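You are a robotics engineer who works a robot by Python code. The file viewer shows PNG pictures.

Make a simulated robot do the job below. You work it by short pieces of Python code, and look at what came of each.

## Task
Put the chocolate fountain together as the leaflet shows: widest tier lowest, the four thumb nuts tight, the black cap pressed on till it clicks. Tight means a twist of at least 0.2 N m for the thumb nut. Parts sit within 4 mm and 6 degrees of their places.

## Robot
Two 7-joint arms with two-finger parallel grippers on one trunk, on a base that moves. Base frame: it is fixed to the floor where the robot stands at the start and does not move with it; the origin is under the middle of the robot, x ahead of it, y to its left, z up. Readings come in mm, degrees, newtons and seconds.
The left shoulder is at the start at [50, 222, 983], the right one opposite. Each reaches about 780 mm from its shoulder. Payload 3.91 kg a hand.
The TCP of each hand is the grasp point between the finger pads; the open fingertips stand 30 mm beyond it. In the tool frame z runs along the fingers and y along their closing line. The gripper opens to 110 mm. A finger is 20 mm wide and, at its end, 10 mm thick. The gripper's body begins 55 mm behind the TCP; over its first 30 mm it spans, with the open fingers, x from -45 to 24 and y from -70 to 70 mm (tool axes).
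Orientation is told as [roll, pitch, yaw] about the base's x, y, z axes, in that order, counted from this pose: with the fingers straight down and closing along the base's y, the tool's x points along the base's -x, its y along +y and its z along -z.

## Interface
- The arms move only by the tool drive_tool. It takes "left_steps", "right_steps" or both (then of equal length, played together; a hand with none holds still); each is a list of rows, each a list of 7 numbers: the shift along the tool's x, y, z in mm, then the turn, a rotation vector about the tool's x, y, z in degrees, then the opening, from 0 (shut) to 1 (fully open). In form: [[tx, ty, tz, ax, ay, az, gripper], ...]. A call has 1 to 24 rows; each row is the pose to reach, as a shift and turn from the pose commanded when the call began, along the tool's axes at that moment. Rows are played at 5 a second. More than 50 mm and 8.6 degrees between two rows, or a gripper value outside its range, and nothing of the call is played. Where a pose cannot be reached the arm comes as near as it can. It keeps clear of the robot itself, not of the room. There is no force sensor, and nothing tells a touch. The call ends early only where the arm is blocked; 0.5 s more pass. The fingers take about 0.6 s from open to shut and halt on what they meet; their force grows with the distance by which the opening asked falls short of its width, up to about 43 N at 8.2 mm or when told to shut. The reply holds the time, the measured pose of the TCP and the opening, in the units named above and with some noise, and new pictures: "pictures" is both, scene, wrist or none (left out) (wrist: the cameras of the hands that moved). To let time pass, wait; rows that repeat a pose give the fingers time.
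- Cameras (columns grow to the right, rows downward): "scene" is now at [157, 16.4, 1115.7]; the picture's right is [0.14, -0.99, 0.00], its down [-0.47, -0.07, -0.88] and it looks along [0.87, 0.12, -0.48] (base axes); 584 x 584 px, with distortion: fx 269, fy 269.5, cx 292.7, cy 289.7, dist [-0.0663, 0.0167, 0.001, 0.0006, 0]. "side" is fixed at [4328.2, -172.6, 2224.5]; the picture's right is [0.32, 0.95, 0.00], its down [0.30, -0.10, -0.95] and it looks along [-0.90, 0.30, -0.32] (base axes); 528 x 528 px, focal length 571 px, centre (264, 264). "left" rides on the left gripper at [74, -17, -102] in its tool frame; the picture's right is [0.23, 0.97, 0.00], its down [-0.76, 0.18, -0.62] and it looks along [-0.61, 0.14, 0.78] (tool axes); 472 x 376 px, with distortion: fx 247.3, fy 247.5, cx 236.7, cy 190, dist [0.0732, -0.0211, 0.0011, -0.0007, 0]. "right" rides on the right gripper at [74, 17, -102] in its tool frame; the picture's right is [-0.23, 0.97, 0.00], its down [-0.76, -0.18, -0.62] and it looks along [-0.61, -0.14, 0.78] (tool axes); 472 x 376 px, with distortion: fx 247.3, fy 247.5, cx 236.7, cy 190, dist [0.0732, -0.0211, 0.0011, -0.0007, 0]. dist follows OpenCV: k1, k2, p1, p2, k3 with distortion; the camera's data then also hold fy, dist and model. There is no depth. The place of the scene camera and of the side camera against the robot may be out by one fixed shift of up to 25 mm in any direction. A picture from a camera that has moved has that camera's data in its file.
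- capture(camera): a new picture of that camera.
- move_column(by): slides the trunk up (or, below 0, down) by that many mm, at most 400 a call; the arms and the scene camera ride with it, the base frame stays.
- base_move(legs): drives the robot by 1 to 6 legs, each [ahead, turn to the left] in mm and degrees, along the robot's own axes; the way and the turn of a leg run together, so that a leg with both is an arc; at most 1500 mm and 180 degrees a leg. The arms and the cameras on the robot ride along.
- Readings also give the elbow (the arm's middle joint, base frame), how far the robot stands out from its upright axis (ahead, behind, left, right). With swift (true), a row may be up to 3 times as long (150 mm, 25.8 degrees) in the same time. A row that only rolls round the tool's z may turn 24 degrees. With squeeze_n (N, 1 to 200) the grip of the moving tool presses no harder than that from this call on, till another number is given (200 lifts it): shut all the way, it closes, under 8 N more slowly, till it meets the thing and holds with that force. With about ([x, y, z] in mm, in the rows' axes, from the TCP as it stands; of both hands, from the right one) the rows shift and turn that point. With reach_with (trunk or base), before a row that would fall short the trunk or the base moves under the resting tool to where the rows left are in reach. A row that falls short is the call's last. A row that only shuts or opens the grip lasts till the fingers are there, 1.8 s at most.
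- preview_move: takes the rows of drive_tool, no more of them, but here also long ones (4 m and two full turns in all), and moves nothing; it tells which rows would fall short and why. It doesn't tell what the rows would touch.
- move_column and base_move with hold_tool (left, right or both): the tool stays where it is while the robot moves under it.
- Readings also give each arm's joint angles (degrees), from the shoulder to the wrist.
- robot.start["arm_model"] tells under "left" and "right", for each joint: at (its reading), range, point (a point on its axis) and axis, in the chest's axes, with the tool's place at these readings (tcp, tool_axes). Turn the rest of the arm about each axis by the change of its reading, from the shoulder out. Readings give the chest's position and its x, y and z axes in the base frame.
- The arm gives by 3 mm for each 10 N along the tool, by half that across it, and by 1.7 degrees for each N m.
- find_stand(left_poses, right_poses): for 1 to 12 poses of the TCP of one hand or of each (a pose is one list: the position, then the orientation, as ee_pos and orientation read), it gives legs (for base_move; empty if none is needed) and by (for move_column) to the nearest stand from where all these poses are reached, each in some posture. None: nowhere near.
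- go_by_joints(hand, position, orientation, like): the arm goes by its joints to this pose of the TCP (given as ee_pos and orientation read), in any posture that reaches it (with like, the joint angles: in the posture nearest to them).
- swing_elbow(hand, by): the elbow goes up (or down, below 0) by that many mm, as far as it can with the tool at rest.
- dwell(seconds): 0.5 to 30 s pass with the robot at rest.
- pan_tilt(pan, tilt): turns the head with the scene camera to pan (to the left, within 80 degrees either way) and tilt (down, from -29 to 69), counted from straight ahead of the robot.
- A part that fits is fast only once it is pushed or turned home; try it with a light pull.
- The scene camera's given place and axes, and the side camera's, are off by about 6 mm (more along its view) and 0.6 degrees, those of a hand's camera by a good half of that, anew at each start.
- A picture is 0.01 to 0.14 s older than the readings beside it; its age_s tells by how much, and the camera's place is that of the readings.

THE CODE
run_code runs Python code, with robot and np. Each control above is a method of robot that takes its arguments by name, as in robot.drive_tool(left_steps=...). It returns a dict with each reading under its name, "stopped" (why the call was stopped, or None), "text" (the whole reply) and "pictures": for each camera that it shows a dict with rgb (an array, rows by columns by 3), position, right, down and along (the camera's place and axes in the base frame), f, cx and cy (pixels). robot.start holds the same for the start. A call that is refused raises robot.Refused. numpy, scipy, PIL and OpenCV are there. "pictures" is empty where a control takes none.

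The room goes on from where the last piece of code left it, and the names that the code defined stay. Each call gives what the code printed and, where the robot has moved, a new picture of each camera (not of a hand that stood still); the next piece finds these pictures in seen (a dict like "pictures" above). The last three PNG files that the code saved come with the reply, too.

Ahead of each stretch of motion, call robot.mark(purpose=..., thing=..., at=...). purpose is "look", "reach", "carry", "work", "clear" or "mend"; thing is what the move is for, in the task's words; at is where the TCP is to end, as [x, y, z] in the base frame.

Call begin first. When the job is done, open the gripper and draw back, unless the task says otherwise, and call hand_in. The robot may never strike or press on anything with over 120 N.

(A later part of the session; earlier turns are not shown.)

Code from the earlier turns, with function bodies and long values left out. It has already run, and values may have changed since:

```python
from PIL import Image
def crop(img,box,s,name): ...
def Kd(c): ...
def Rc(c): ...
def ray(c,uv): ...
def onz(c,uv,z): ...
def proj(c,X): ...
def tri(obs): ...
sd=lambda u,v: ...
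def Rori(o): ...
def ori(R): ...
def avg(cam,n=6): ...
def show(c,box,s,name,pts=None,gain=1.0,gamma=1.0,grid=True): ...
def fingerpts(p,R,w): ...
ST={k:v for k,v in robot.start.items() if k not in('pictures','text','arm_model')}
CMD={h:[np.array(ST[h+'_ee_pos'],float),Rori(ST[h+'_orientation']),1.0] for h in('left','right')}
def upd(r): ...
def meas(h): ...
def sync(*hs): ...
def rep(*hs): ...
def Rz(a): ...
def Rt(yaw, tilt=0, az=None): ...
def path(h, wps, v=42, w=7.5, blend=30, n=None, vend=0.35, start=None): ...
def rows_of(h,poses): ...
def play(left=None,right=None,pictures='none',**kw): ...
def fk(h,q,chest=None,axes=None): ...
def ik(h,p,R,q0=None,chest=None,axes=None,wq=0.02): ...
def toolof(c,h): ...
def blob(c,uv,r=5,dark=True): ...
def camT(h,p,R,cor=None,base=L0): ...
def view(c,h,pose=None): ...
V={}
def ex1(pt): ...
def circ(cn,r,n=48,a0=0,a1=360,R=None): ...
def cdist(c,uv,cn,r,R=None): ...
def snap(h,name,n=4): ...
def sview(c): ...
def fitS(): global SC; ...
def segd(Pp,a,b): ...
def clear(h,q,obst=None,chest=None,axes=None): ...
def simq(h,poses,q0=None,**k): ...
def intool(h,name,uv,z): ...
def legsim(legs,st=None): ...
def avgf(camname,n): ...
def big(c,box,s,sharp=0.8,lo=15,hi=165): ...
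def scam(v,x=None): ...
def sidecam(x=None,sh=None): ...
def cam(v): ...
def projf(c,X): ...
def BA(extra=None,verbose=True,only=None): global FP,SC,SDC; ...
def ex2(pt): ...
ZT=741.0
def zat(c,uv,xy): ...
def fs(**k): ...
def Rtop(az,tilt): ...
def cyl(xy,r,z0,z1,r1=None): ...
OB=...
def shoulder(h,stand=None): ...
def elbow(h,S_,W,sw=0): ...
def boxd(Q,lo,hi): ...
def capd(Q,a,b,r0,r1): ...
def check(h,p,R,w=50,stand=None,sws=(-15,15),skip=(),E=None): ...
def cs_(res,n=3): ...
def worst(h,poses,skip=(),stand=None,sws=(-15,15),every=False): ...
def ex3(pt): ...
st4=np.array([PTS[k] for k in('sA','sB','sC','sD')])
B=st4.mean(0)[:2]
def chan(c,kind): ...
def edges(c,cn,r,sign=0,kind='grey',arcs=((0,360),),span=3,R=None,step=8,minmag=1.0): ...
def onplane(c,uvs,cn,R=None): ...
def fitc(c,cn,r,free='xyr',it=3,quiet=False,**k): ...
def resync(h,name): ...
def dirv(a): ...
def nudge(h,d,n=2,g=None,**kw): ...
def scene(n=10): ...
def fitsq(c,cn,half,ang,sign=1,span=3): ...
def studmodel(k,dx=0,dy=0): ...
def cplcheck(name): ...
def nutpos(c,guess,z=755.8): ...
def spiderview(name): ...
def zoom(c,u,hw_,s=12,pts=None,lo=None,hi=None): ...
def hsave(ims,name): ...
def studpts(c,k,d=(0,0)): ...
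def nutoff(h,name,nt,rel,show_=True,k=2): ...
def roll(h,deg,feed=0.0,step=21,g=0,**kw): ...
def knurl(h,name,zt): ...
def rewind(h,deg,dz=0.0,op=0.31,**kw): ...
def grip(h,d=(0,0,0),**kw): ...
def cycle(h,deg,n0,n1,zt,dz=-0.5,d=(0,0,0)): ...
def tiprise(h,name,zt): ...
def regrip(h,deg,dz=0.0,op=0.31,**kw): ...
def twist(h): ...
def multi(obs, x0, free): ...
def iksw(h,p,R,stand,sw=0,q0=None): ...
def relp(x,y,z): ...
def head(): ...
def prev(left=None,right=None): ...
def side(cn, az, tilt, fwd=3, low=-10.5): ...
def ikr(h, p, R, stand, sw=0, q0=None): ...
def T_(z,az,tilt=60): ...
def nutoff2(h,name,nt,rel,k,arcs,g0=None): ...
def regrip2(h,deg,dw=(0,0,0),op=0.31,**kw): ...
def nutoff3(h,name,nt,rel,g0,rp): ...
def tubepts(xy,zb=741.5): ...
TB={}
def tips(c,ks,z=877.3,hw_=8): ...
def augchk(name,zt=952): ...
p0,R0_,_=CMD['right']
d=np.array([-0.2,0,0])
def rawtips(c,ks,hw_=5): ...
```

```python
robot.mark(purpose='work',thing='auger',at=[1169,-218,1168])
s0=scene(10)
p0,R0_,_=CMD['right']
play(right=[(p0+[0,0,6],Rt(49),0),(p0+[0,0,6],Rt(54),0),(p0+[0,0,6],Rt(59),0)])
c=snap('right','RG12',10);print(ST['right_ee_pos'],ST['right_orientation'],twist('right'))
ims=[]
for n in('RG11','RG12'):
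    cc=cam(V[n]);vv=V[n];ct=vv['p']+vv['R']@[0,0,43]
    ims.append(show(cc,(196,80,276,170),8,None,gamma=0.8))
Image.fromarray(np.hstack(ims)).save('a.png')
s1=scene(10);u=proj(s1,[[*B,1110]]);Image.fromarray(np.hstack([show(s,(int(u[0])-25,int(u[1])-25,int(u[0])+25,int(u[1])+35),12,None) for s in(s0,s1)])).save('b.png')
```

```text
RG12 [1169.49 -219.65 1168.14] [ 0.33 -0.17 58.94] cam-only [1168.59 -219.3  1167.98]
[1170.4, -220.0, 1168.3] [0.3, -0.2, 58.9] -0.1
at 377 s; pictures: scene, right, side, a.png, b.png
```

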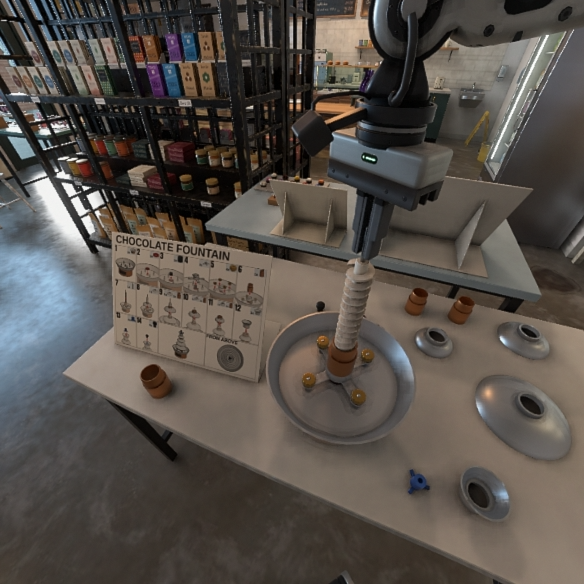

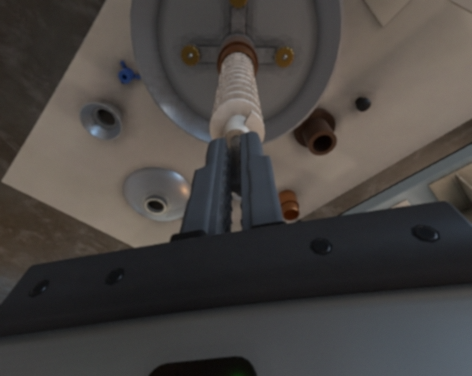

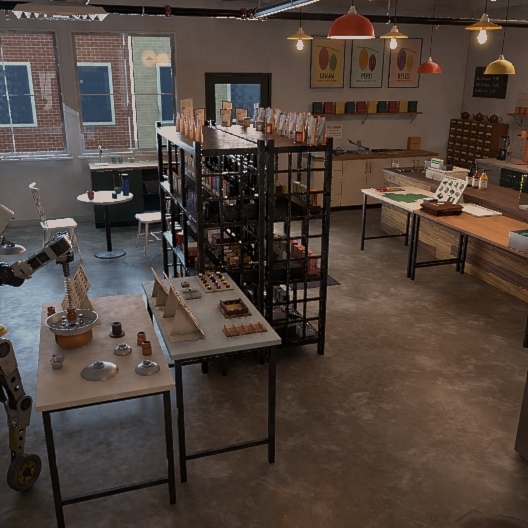

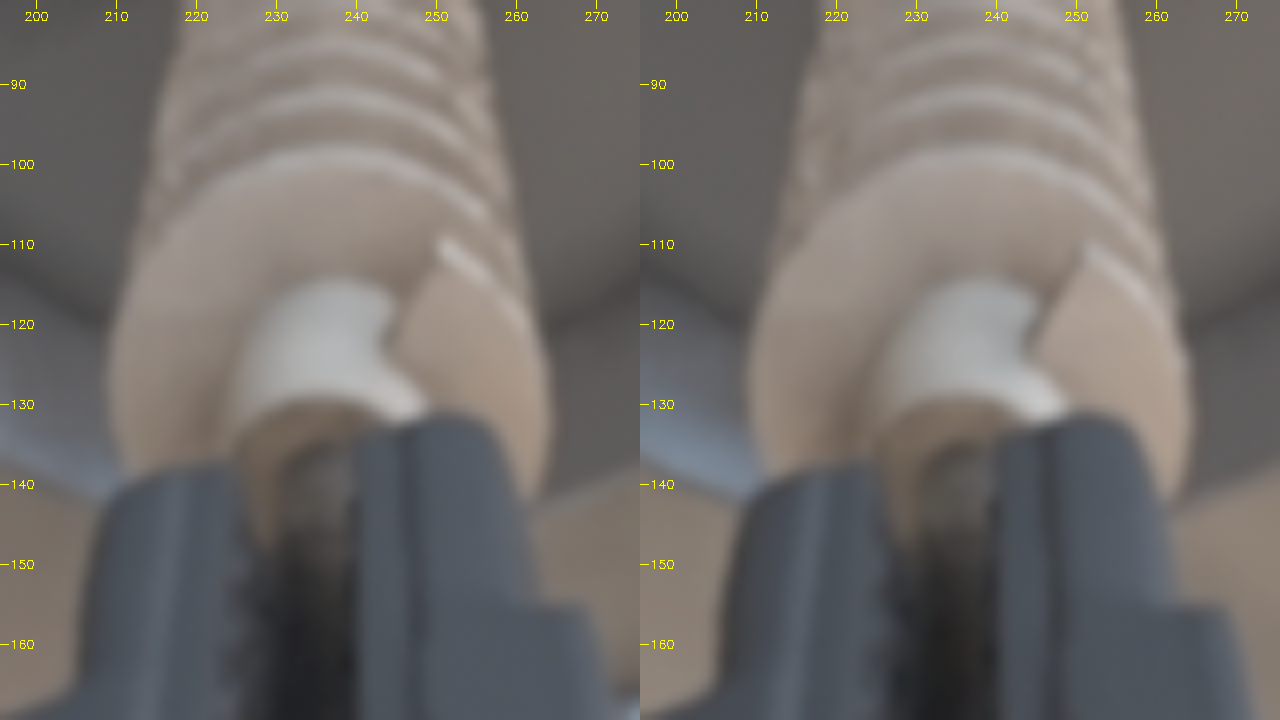

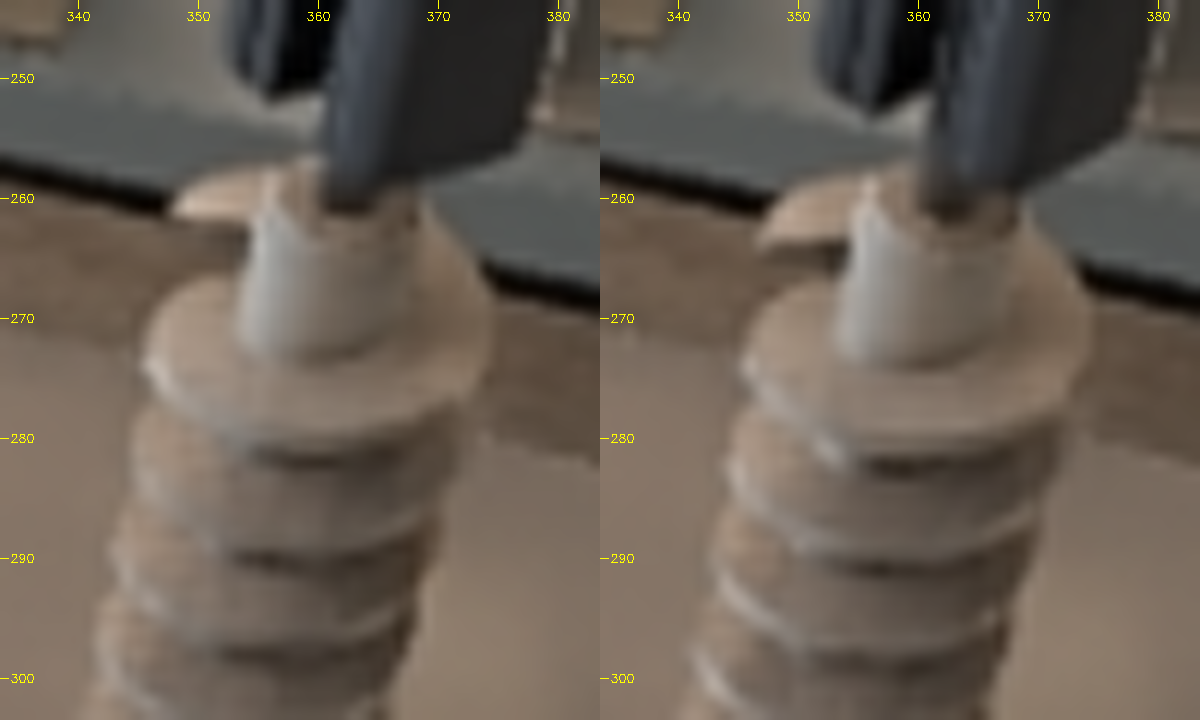

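```python
p0,R0_,_=CMD['right']
play(right=[(p0,Rt(63),0),(p0,Rt(67),0)])
c=snap('right','RG13',10);print(ST['right_ee_pos'],ST['right_orientation'],twist('right'))
Image.fromarray(np.hstack([show(cam(V[n]),(206,85,276,160),7,None,gamma=0.8) for n in('RG11','RG12','RG13')])).save('a.png')
s2=scene(10);Image.fromarray(np.hstack([show(s,(int(u[0])-22,int(u[1])-25,int(u[0])+22,int(u[1])+25),11,None) for s in(s0,s1,s2)])).save('b.png')
```

```text
RG13 [1168.99 -219.63 1167.38] [ 0.05 -0.01 67.13] cam-only [1167.97 -219.36 1167.37]
[1170.0, -219.9, 1167.4] [0.0, -0.1, 67.1] 0.1
at 378 s; pictures: scene, right, side, a.png, b.png
```

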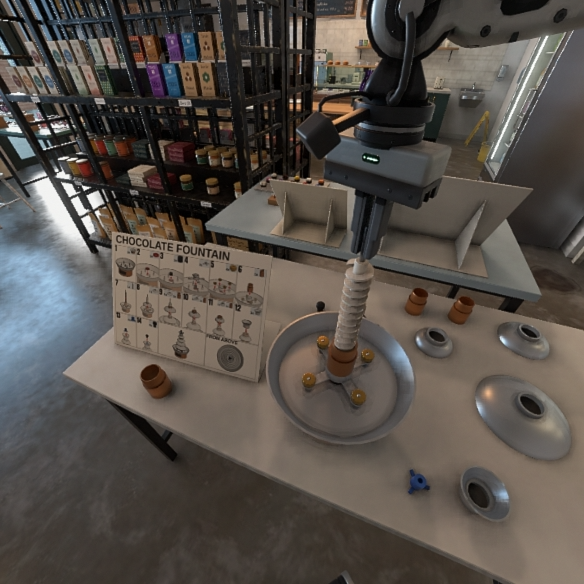

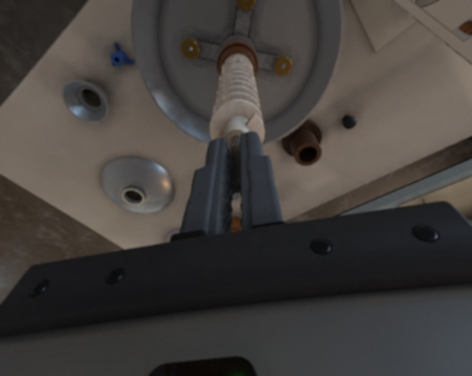

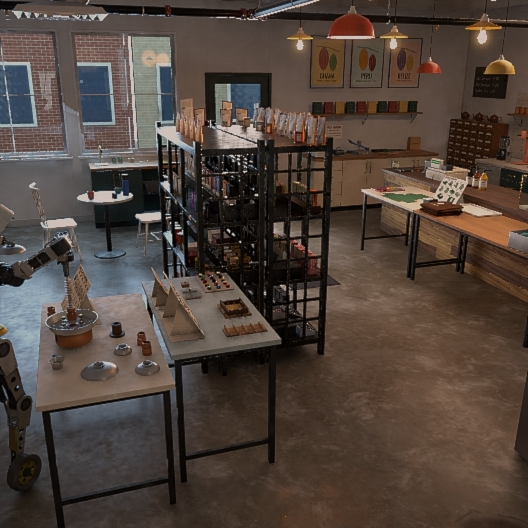

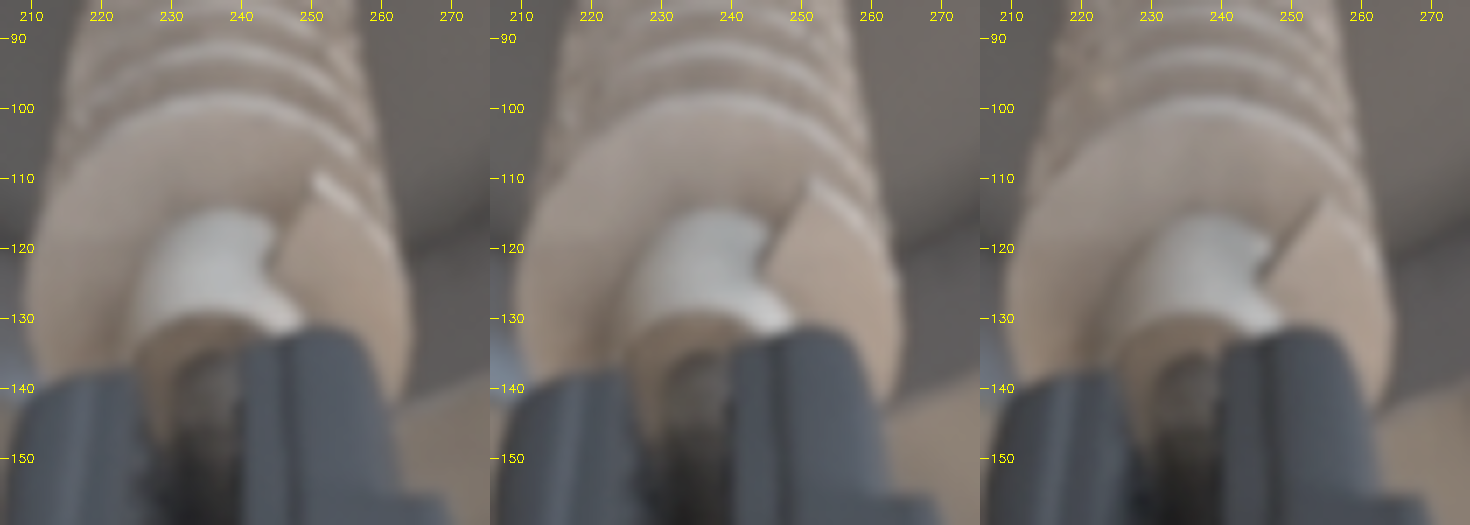

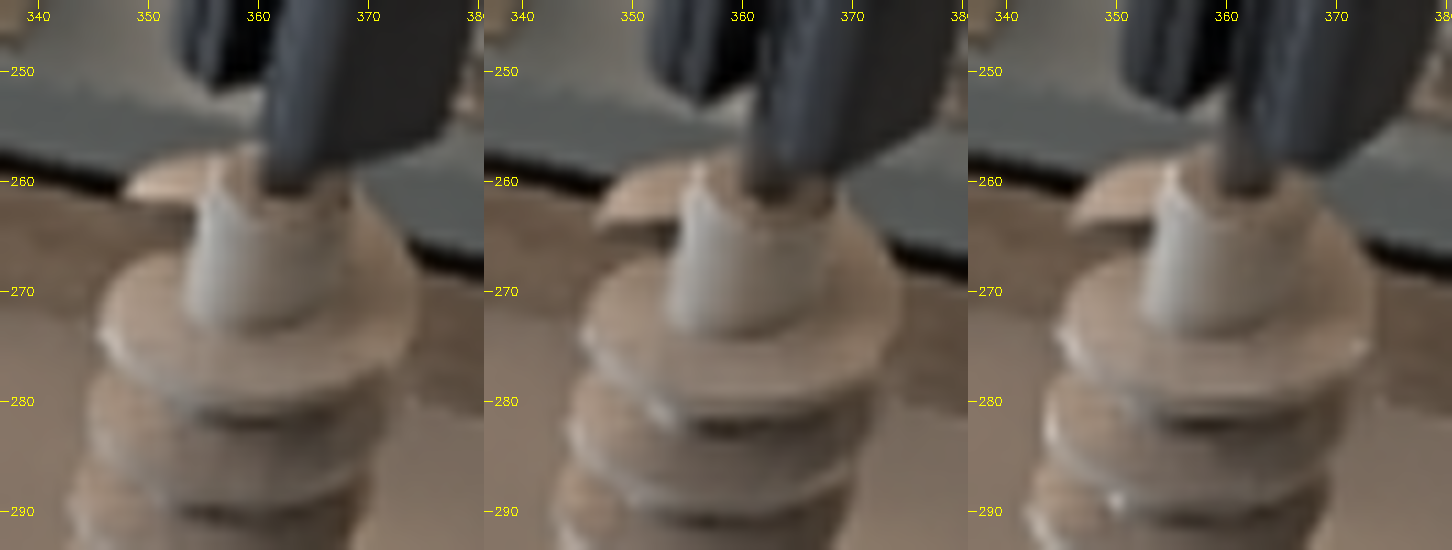

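```python
p0,R0_,_=CMD['right'];up=p0+[0,0,3.5]
play(right=[(up,Rt(62),0),(up,Rt(55),0),(up,Rt(48.7),0),(up,Rt(48.7),0),(p0+[0,0,2],Rt(54.8),0),(p0+[0,0,1],Rt(54.8),0)])
robot.mark(purpose='clear',thing='auger',at=[1169,-218,1230])
play(right=[(p0+[0,0,1],Rt(54.8),0.3)])
c=snap('right','RG14',10);v=V['RG14'];s3=scene(10);V['S_7']=s3
u=proj(s3,[[*B,1110]]);Image.fromarray(np.hstack([show(s,(int(u[0])-22,int(u[1])-45,int(u[0])+30,int(u[1])+25),11,None,proj(s,[[*B,1174.5],[*B,1126.5]])) for s in(s0,s3)])).save('b.png')
show(c,(176,30,296,200),6,'a.png',proj(c,np.r_[circ([*B,1174.5],3.7,12),circ([*B,1126.5],8,20)]),gamma=0.8);rep()
```

```text
RG14 [1170.19 -219.25 1168.36] [ 0.23  0.06 54.85] cam-only [1170.79 -218.81 1168.21]
left pos [750.4, -541.3, 1241.0] ori [-0.1, 59.9, -50.7] w 52.0 | cmd [ 750.7 -541.8 1240.8] [ -0.1  59.9 -50.7] 
    q [103.2, 78.7, -79.5, 133.7, 61.1, -66.8, -124.9] elb [817.3, -939.2, 1255.8]
right pos [1169.6, -219.7, 1168.5] ori [0.2, 0.1, 54.8] w 33.3 | cmd [1168.56 -219.84 1168.  ] [ 0.   0.  54.8] 
    q [-30.0, 128.8, 40.8, 115.2, -58.4, 79.8, -53.4] elb [1454.9, -230.6, 1400.6]
t 380.5 base [1266.6, -662.1, 136.0] chest [1262.2, -663.7, 1235.8] out [487.0, 293.0, 573.0, 520.0]
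at 381 s; pictures: scene, right, side, b.png, a.png
```

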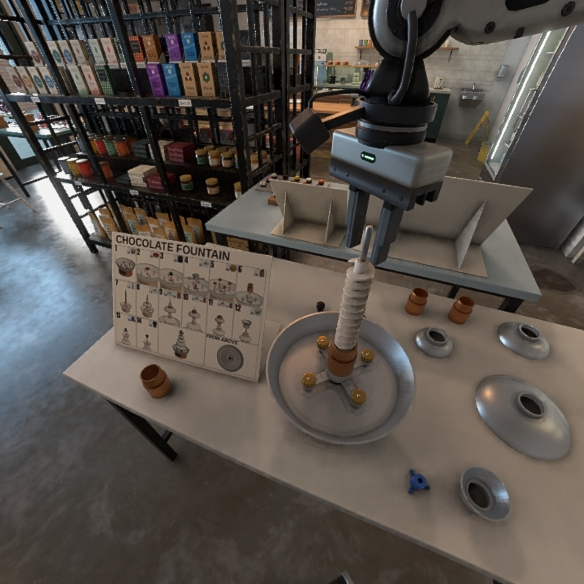

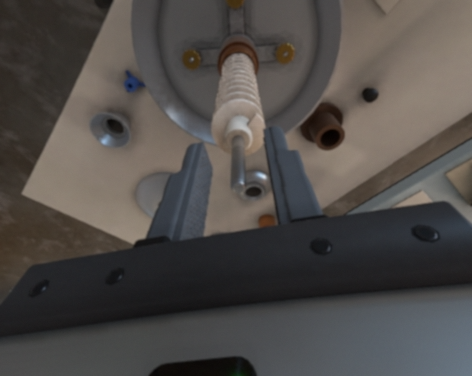

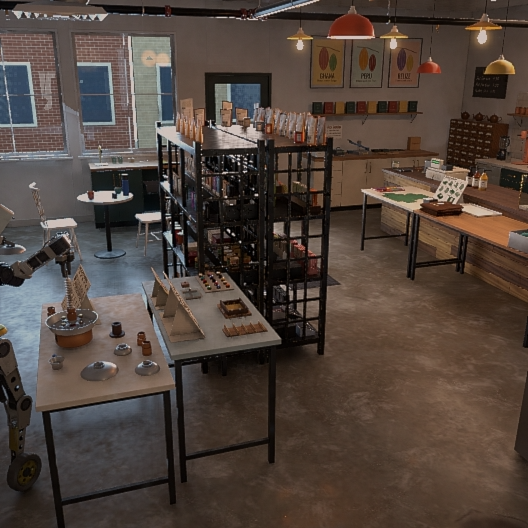

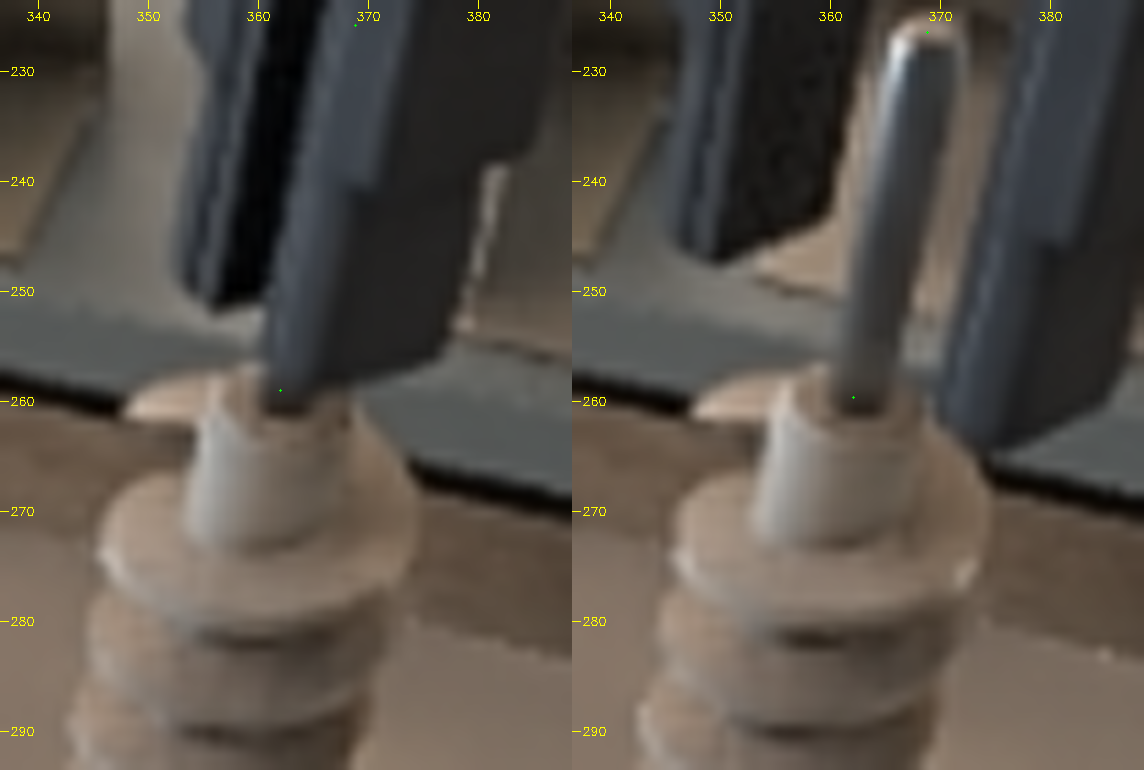

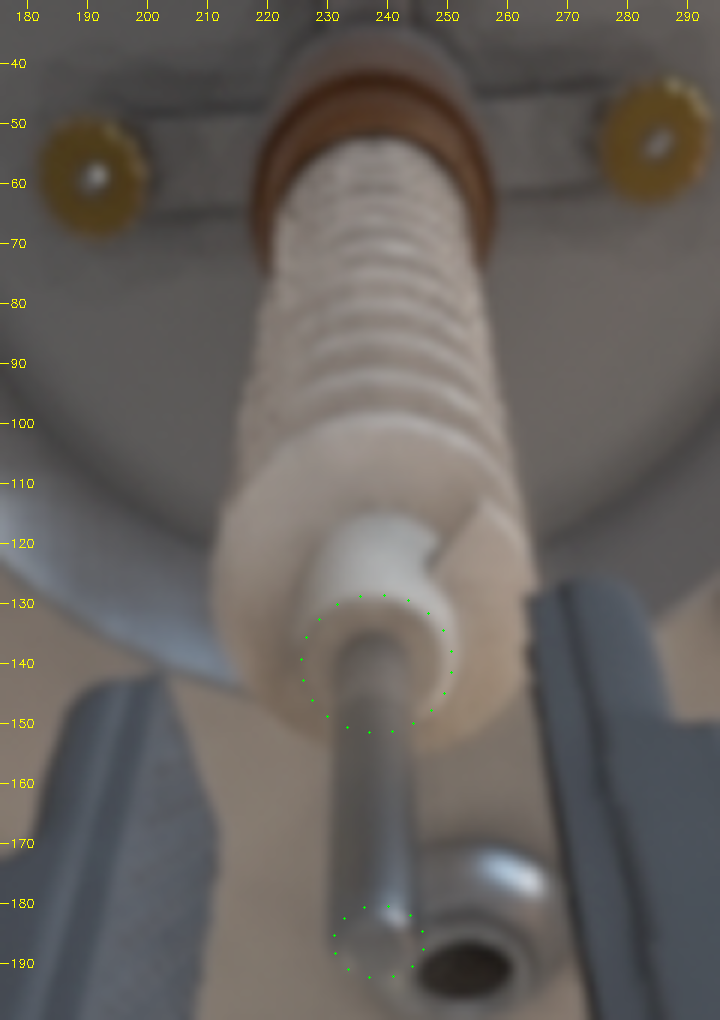

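```python
OB['auger2']=np.r_[cyl(B,18,950,1126),cyl(B,4,1126,1175)]
def emu(h,stand,poses,verbose=True):
    c=np.array(ST['chest position']);A=Rz(head());c2=np.array([stand[0],stand[1],stand[3]],float);A2=Rz(stand[2])
    q=[(c+A@A2.T@(np.array(p,float)-c2),A@A2.T@R,0.5) for p,R in poses]
    r=robot.preview_move(**{h+'_steps':rows_of(h,q)});return r['text']
def cur_in(h,stand,dz=0):
    c=np.array(ST['chest position']);A=Rz(head());c2=np.array([stand[0],stand[1],stand[3]],float);A2=Rz(stand[2])
    return c2+A2@A.T@(CMD[h][0]+[0,0,dz]-c),A2@A.T@CMD[h][1]
def up(pr,dz=0,back=0): return pr[0]+[0,0,dz]-back*pr[1][:,2],pr[1]
def tubeg(xy,zb,az,tilt=60): return side([xy[0],xy[1],zb+70.5],az,tilt,fwd=7,low=-23)
big=np.array([1573,-105,784.]);mid=np.array([1627,134,778.]);small=np.array([1386.8,32.2,773.7])
for stand in [(1263,-663,112,1140),(1263,-663,105,1120)]:
  for azb,azt in((90,150),(110,150),(110,165),(90,135)):
    g1=side(big,azb,60,2,-10.5)
    seq=[cur_in('right',stand,50),up(g1,60,60),g1,up(g1,150),(np.array([1380,-200,1200.]),Rtop(azt-15,60)),T_(1225,azt),T_(1080,azt),T_(938,azt),up(T_(938,azt),10,70)]
    g2=tubeg(TB['tubeB'],741.5,100);seq+=[up(g2,80,120),g2,up(g2,200,100),tubeg(B,1185,azt),tubeg(B,938,azt)]
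    print(stand,azb,azt,emu('right',stand,seq))
```

```text
(1263, -663, 112, 1140) 90 150 right hand would fall short: row 9 (row 9: joint 4 at its end (1 is at the shoulder); short by 16.0 mm and 0.0 degrees; another posture of the arm reaches the last pose; with reach_with the robot looks for a place from which the rows are in reach)
(1263, -663, 112, 1140) 110 150 right hand would fall short: row 9 (row 9: joint 4 at its end (1 is at the shoulder); short by 14.0 mm and 0.0 degrees; another posture of the arm reaches the last pose; with reach_with the robot looks for a place from which the rows are in reach)
(1263, -663, 112, 1140) 110 165 every row is in reach
(1263, -663, 112, 1140) 90 135 right hand would fall short: row 8, 9, 10 (row 8: joint 5 at its end (1 is at the shoulder); short by 22.0 mm and 0.0 degrees; another posture of the arm reaches the last pose; with reach_with the robot looks for a place from which the rows are in reach)
(1263, -663, 105, 1120) 90 150 every row is in reach
(1263, -663, 105, 1120) 110 150 every row is in reach
(1263, -663, 105, 1120) 110 165 every row is in reach
(1263, -663, 105, 1120) 90 135 right hand would fall short: row 9 (row 9: joint 4 at its end (1 is at the shoulder); short by 16.0 mm and 0.0 degrees; another posture of the arm reaches the last pose; with reach_with the robot looks for a place from which the rows are in reach)
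at 381 s; pictures: scene, side
```

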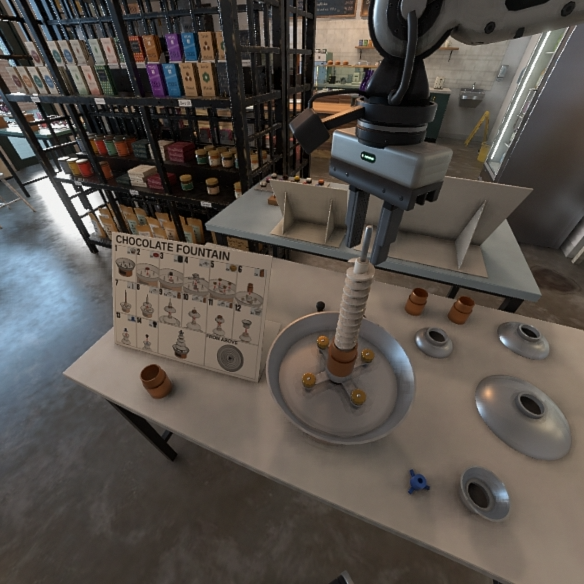

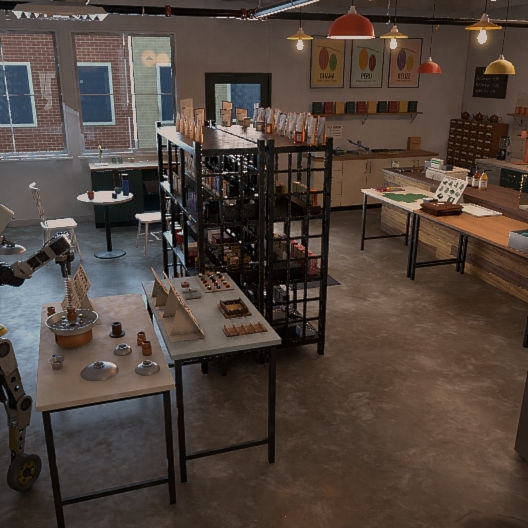

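```python
for nm in('tubeA','tubeB','tubeR'): OB[nm]=cyl(TB[nm][:2],25.5,742,812)
for stand in [(1263,-663,106,1110)]:
    for nm,h,(p,R),sk in [('big','right',side(big,95,60,2),'big'),('mid','right',side(mid,80,60,2),'mid'),('small','right',side(small,105,60,2),'small'),('tubeA','right',tubeg(TB['tubeA'],741.5,102),'tubeA'),('tubeB','right',tubeg(TB['tubeB'],741.5,95),'tubeB'),
        ('tubeR','left',tubeg(TB['tubeR'],741.5,110),'tubeR'),('Rlo','right',T_(938,152),'tube1'),('Rhi','right',T_(1230,152),'x'),('Llo','left',T_(995,70),'x'),('Lhi','left',T_(1230,70),'x')]:
        print(nm,cs_(check(h,p,R,72,stand,(-15,30),skip=(sk,)),4),ikr(h,p,R,stand)[0])
    seq=[cur_in('left',stand),T_(1230,70),T_(1100,70),T_(995,70),up(T_(995,70),10,70),up(tubeg(TB['tubeR'],741.5,110),80,80),tubeg(TB['tubeR'],741.5,110),up(tubeg(TB['tubeR'],741.5,110),200,50),tubeg(B,1185,70),tubeg(B,995,70)]
    print(emu('left',stand,seq))
    g1=side(big,95,60,2);gA=tubeg(TB['tubeA'],741.5,102);gm=side(mid,80,60,2)
    seq=[cur_in('right',stand,50),up(g1,60,60),g1,up(g1,150),(np.array([1380,-200,1200.]),Rtop(135,60)),T_(1230,152),T_(1080,152),T_(938,152),up(T_(938,152),15,60),(np.array([1370,-130,950.]),Rtop(120,60)),up(gA,60,80),gA,up(gA,200,100),tubeg(B,1185,152),tubeg(B,938,152),up(gm,80,100),gm]
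    print(emu('right',stand,seq))
```

```text
big d366 pitch34 table 45 crown:body 53 small:fing 155 blue:body 166 [ -28.   67.   -1.  111.   -5.  -31. -103.]
mid d570 pitch14 table 39 big:wrist 60 tubeB:body 95 small:body 121 [  58.   45.  -74.   36.   26.  -16. -117.]
small d469 pitch29 table 34 big:body 41 bowl:body 71 tubeB:fing 78 [ 54.  50. -81.  82.   2. -32. -97.]
tubeA d566 pitch19 small:body 19 tubeB:fing 49 table 60 bowl:fore 64 [  68.   23.  -88.   38.   26.  -21. -115.]
tubeB d570 pitch16 small:body 20 tubeA:fing 49 table 60 mid:body 77 [  66.   33.  -83.   36.   35.  -16. -126.]
tubeR d324 pitch41 table 60 leaf:fing 73 bowl:body 191 nuts:body 261 [ -22.   70.  -12.  121.   -8.  -37. -101.]
Rlo d289 pitch44 auger2:fing 18 spider:fing 37 nuts:fing 52 studs:fing 55 [  81.   51.  -94.  129. -149.   39.   57.]
Rhi d363 pitch70 auger2:fing 55 tube1:fing 268 crown:upper 295 bowl:upper 298 [121.  45. -80. 111. -86.  57.  33.]
Llo d294 pitch67 auger2:fing 18 tube1:fing 34 spider:fing 93 nuts:fing 109 [  89.   32.  -91.  128.   32.  -64. -106.]
Lhi d372 pitch83 auger2:fing 55 tube1:fing 268 leaf:fing 280 bowl:upper 298 [ 114.   27.  -70.  109.   74.  -73. -126.]
left hand would fall short: row 6, 7, 8, 9 (row 6: joint 4 at its end (1 is at the shoulder); short by 343.0 mm and 37.0 degrees; another posture of the arm reaches the last pose; with reach_with the robot looks for a place from which the rows are in reach)
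every row is in reach
at 381 s; pictures: scene, side
```

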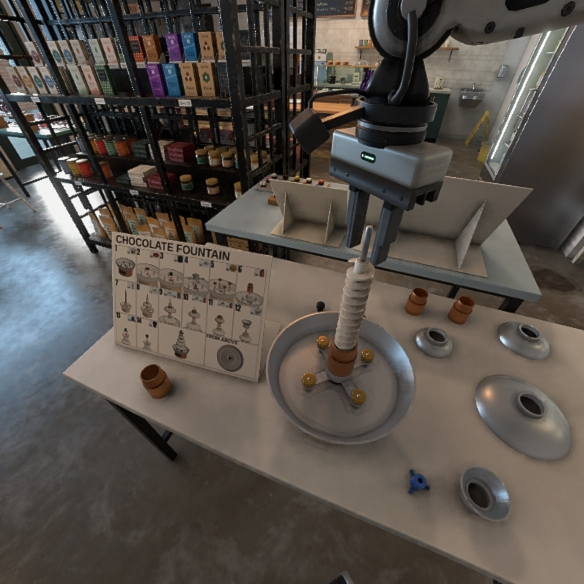

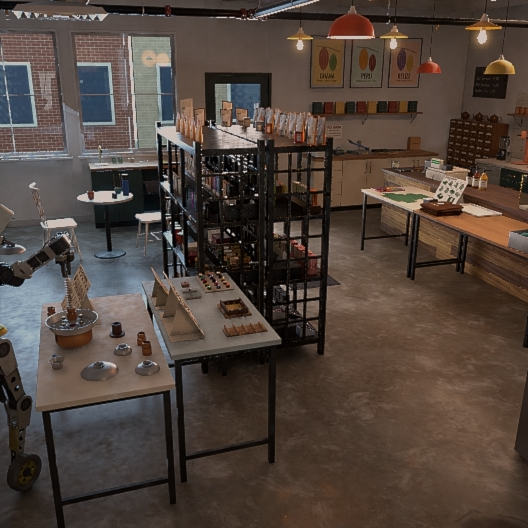

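```python
p0,R0_,_=CMD['right']
Rp=path('right',[(p0+[0,0,55],Rt(52),0.4),([1245,-205,1225],Rt(30,20,130),0.6)],v=36,blend=15)
worst('right',Rp,sws=(20,60));r=prev(right=Rp);assert 'every row' in r['text']
play(right=Rp)
robot.mark(purpose='reach',thing='widest tier',at=[1575,-123,797])
r=upd(robot.base_move(legs=[[0,-27.5]]));print(r['stopped'])
r=upd(robot.move_column(by=-140));sync();CMD['left'][2]=0;CMD['right'][2]=0.6;rep()
s=scene(12);V['S_8']=s;u=proj(s,[big]);print(u)
show(s,(u[0]-75,u[1]-55,u[0]+75,u[1]+75),6,'a.png',proj(s,np.r_[circ(big,22.8,20),circ([big[0],big[1],742],92,40)]))
```

```text
d 288..370 pitch 93 | auger2:fing 14@0 tube1:fing 206@0 leaf:fing 249@0 spider:fing 266@0 nuts:fing 282@0
PREVIEW every row is in reach
None
left pos [868.0, -318.4, 1102.9] ori [-0.3, 59.9, -78.5] w 52.0 | cmd [ 868.  -318.4 1102.9] [ -0.3  59.9 -78.5] 
    q [102.5, 78.7, -78.8, 133.9, 61.0, -67.0, -124.8] elb [738.5, -702.2, 1119.9]
right pos [1460.4, -252.6, 1084.5] ori [20.2, 3.3, 3.0] w 66.3 | cmd [1460.4 -252.6 1084.5] [20.2  3.3  3. ] 
    q [-2.1, 104.7, 35.0, 129.8, -73.5, 91.8, -27.7] elb [1724.4, -437.5, 1183.2]
t 387.1 base [1258.6, -665.2, 108.1] chest [1263.2, -663.1, 1096.5] out [486.0, 293.0, 573.0, 577.0]
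[414.4  297.36]
at 387 s; pictures: scene, right, left, side, a.png
```

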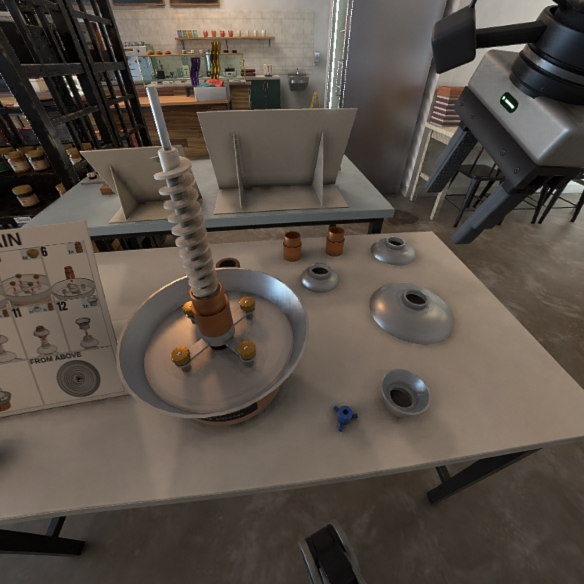

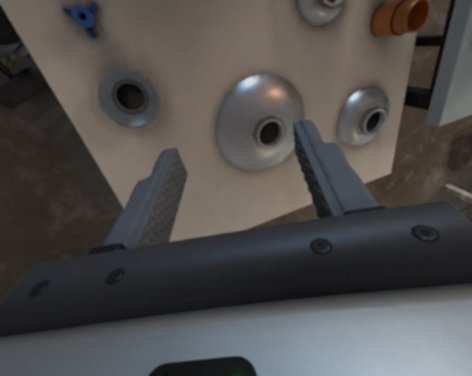

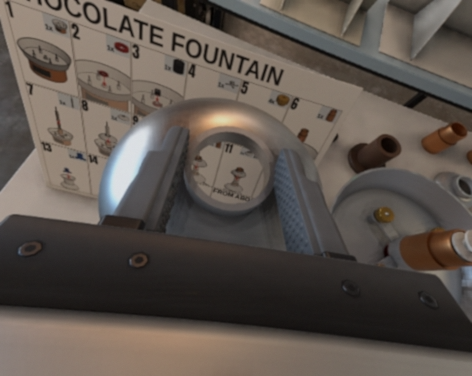

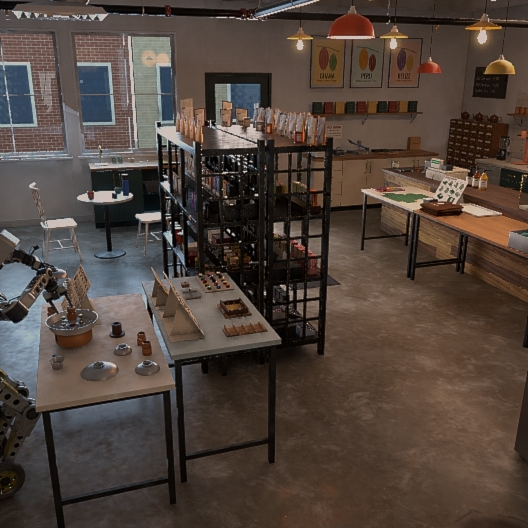

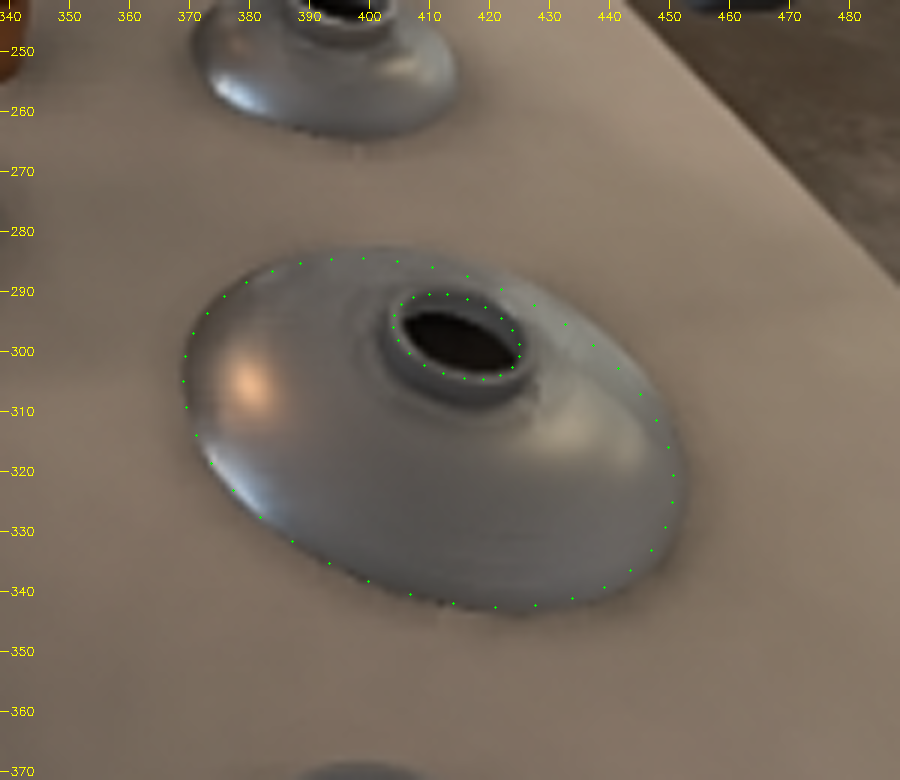

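```python
big=np.array([1574,-105,785.]);pG,RG=side(big,100,60,2,-10.5)
pre=pG-35*RG[:,2]+[0,0,14]
Rp=path('right',[(pre-40*RG[:,2]+[0,0,50],RG,0.7),(pre,RG,0.7)],v=40,w=7.8,blend=35)
worst('right',Rp,sws=(-20,40));r=prev(right=Rp+[(pG,RG,0.66)]);assert 'every row' in r['text'];print(len(Rp))
play(right=Rp);rep('right')
c=snap('right','RW1',8)
cn,r_,E=fitc(c,big,22.8,sign=1,span=5,free='xy');cn,r_,E=fitc(c,cn,22.8,sign=1,span=3,free='xyz')
show(c,(116,30,356,250),4,'a.png',proj(c,np.r_[circ(cn,22.8,40),circ(cn,27.3,40),circ([cn[0],cn[1],742],94,90)]),gamma=0.8)
```

```text
d 242..326 pitch 106 | big:fing 31@14 crown:body 68@14 table 77@14 crown:fing 146@8 blue:body 182@14
PREVIEW every row is in reach
15
right pos [1582.2, -150.8, 826.8] ori [-0.2, 60.0, -80.1] w 76.4 | cmd [1582.56 -153.54  829.66] [  0.  60. -80.] 
    q [-13.9, 13.3, 40.9, 119.7, -137.4, 59.5, -22.1] elb [1551.5, -569.8, 813.4]
t 390.4 base [1258.6, -665.2, 108.1] chest [1262.3, -663.1, 1095.3] out [486.0, 293.0, 573.0, 517.0]
RW1 [1582.35 -150.33  827.01] [ -0.15  60.   -80.06] cam-only [1582.5  -149.86  827.22]
circle [1577.66 -105.31  785.  ] r 22.80 n 44 rms 0.27
circle [1577.3  -104.28  783.29] r 22.80 n 45 rms 0.08
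at 390 s; pictures: scene, right, side, a.png
```

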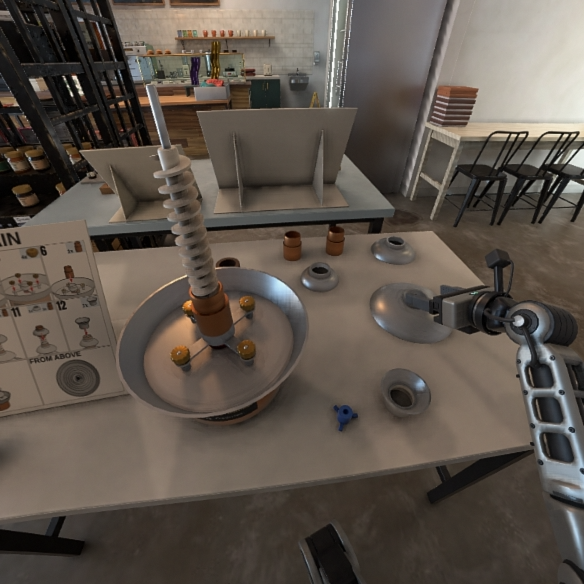

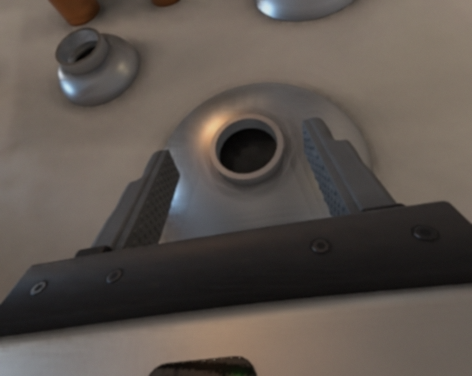

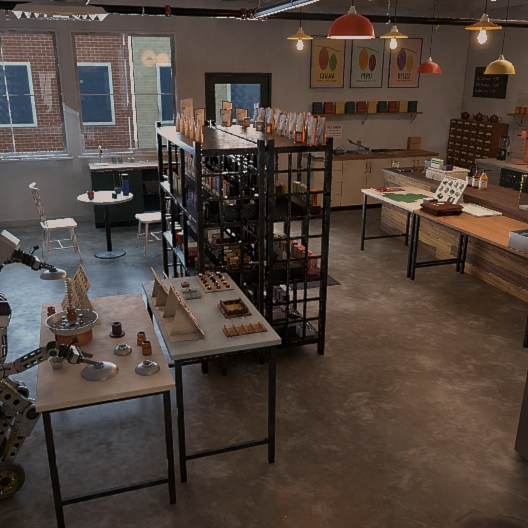

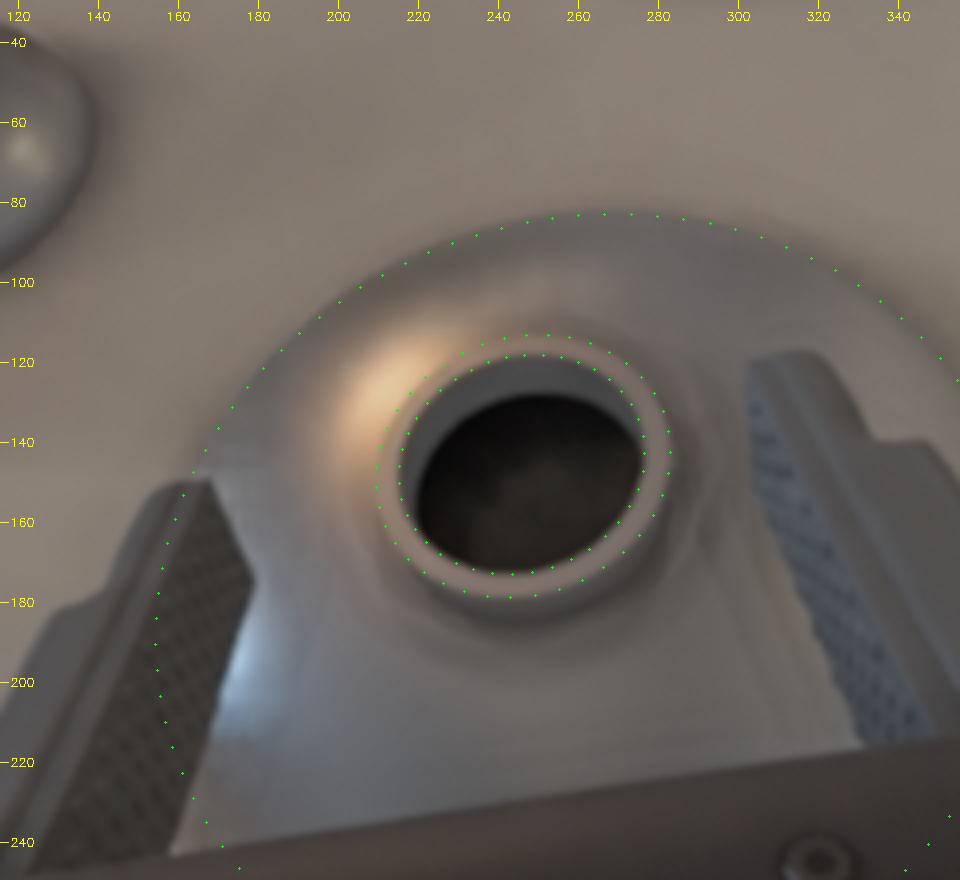

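```python
def armclear(h,skip=()):
    p,R=meas(h);E=np.array(ST[h+'_elbow']);W=p-190*R[:,2]
    t=np.linspace(0,1,20)[:,None];F=W+(E-W)*t;rad=48+18*t[:,0];dy=np.maximum(-407-F[:,1],0);dz=np.maximum(F[:,2]-ZT,0)
    print('elbow',E,cs_(check(h,p,R,max(ST[h+'_width'],20),E=E,skip=skip),4),'forearm-table %.0f'%(np.hypot(dy,dz)-rad).min())
armclear('right')
resync('right','RW1');big=np.array([1577.4,-104.6,783.9]);pG,RG=side(big,100,60,2,-10.3)
play(right=path('right',[(pG-12*RG[:,2]+[0,0,4],RG,0.66),(pG,RG,0.66)],v=24,blend=10));armclear('right',('big',))
c=snap('right','RW2',8);v=V['RW2']
cn,r_,E=fitc(c,big,22.8,sign=1,span=5,free='xy');cn2,r_,E=fitc(c,cn,22.8,sign=1,span=3,free='xyz')
cur=v['R'].T@(cn2-v['p']);want=RG.T@(big-pG);print('collar in tool',cur,'wanted',want)
show(c,(136,60,336,240),5,'a.png',proj(c,np.r_[circ(cn2,22.8,40),circ(cn2,27.3,40)]),gamma=0.8)
```

```text
elbow [1551.5 -569.8  813.4] d329 pitch57 big:fing 27 crown:body 68 table 74 blue:body 181 forearm-table 72
elbow [1547.1 -557.7  812.5] d363 pitch51 table 44 crown:body 62 small:fing 161 mid:fing 167 forearm-table 53
RW2 [1581.73 -124.27  796.52] [ -0.07  60.02 -80.01] cam-only [1582.87 -123.54  796.63]
circle [1578.04 -104.93  783.9 ] r 22.80 n 45 rms 0.13
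circle [1577.92 -104.66  783.41] r 22.80 n 45 rms 0.09
collar in tool [-1.37 -0.32 23.85] wanted [-2.08 -0.   23.12]
at 392 s; pictures: scene, right, side, a.png
```

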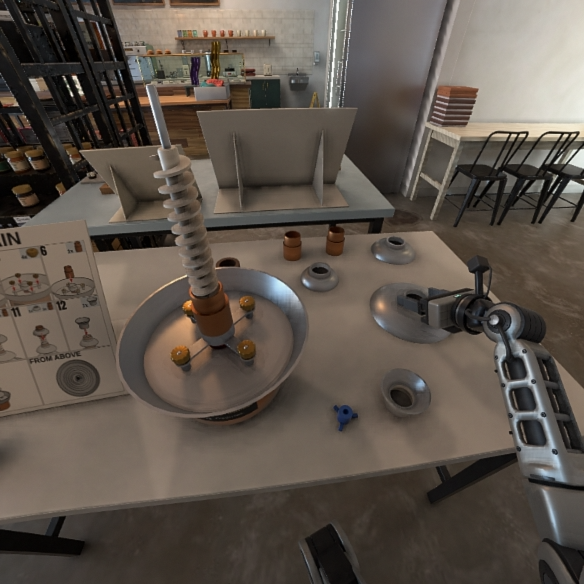

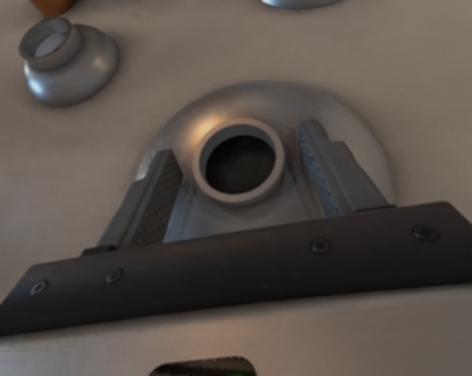

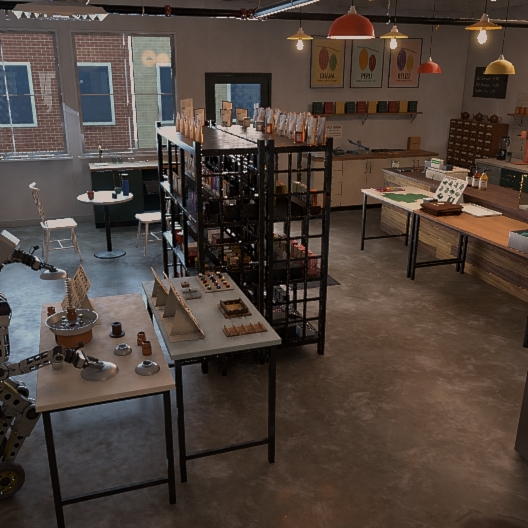

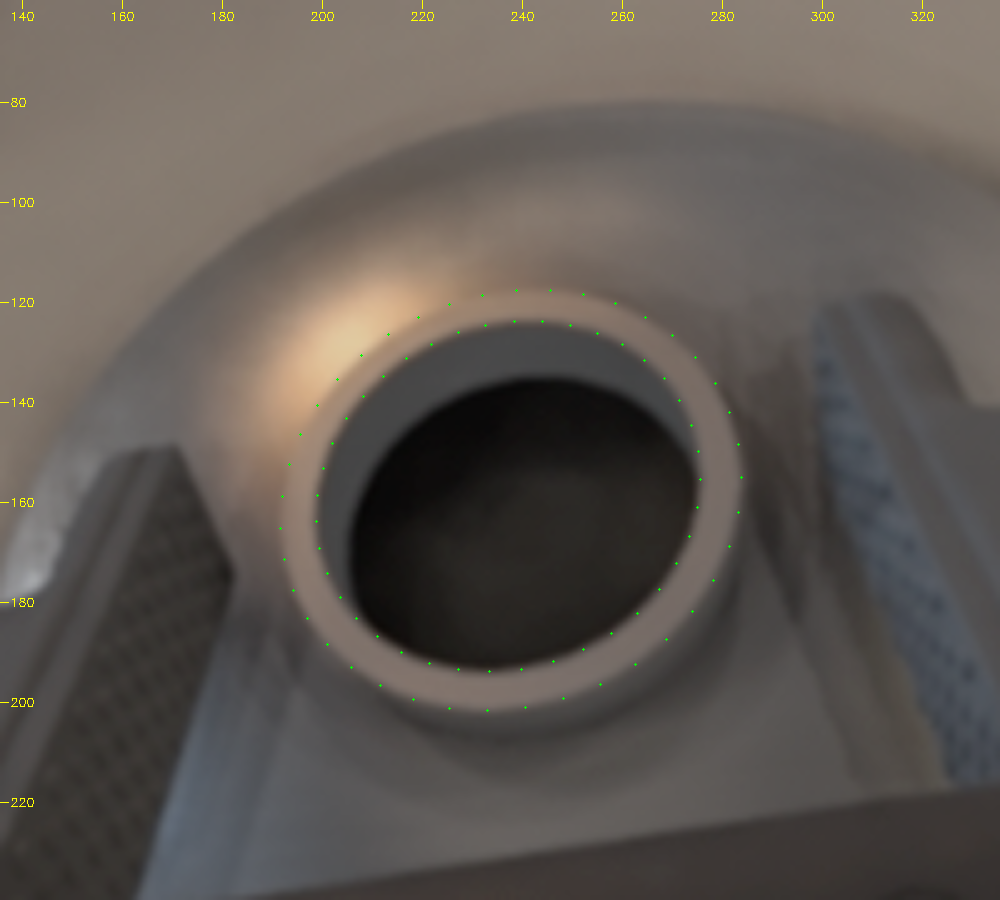

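```python
grip('right',(0.9,-0.3,1.0));print(ST['right_width'])
c=snap('right','RW3',8);v=V['RW3']
cn3,r_,E=fitc(c,cn2,22.8,sign=1,span=3,free='xyz');ctW=v['R'].T@(cn3-v['p']);axW=v['R'].T@[0,0,1];print('collar in tool',ctW,axW)
assert 50<ST['right_width']<56
del OB['big']
def held(ct,xy,z,R): return np.array([xy[0],xy[1],z],float)-R@ct,R
def rimclear(Rp,ct,r,dz):
    m=1e9
    for p,R,g_ in Rp:
        cc=p+R@ct;dh=np.linalg.norm(cc[:2]-B)-r-18;dv=cc[2]-dz-1175
        m=min(m,max(dh,dv))
    return round(m,1)
p0,R0_,_=CMD['right'];R1=Rtop(152,60)
Rp=path('right',[(p0+[0,5,90],R0_,0),([1490,-110,1090],Rtop(120,60),0),([1345,-170,1258],Rtop(140,60),0),(*held(ctW,B,1238,R1),0)],v=40,w=7.5,blend=45)
print(len(Rp),rimclear(Rp,ctW,95,43));worst('right',Rp,sws=(-70,0));r=prev(right=Rp+[(*held(ctW,B,z,R1),0) for z in(1150,1050,938)])
```

```text
52.0
RW3 [1580.07 -123.3   797.68] [ -0.13  60.02 -80.  ] cam-only [1579.34 -123.21  797.26]
circle [1576.22 -101.81  784.02] r 22.80 n 42 rms 0.30
collar in tool [-0.92  0.   25.74] [ 0.87 -0.   -0.5 ]
19 20.0
d 309..370 pitch 113 | auger2:fing 53@18 table 69@0 crown:body 77@0 crown:fore 100@1 crown:upper 100@5
PREVIEW every row is in reach
at 393 s; pictures: scene, right, side
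```

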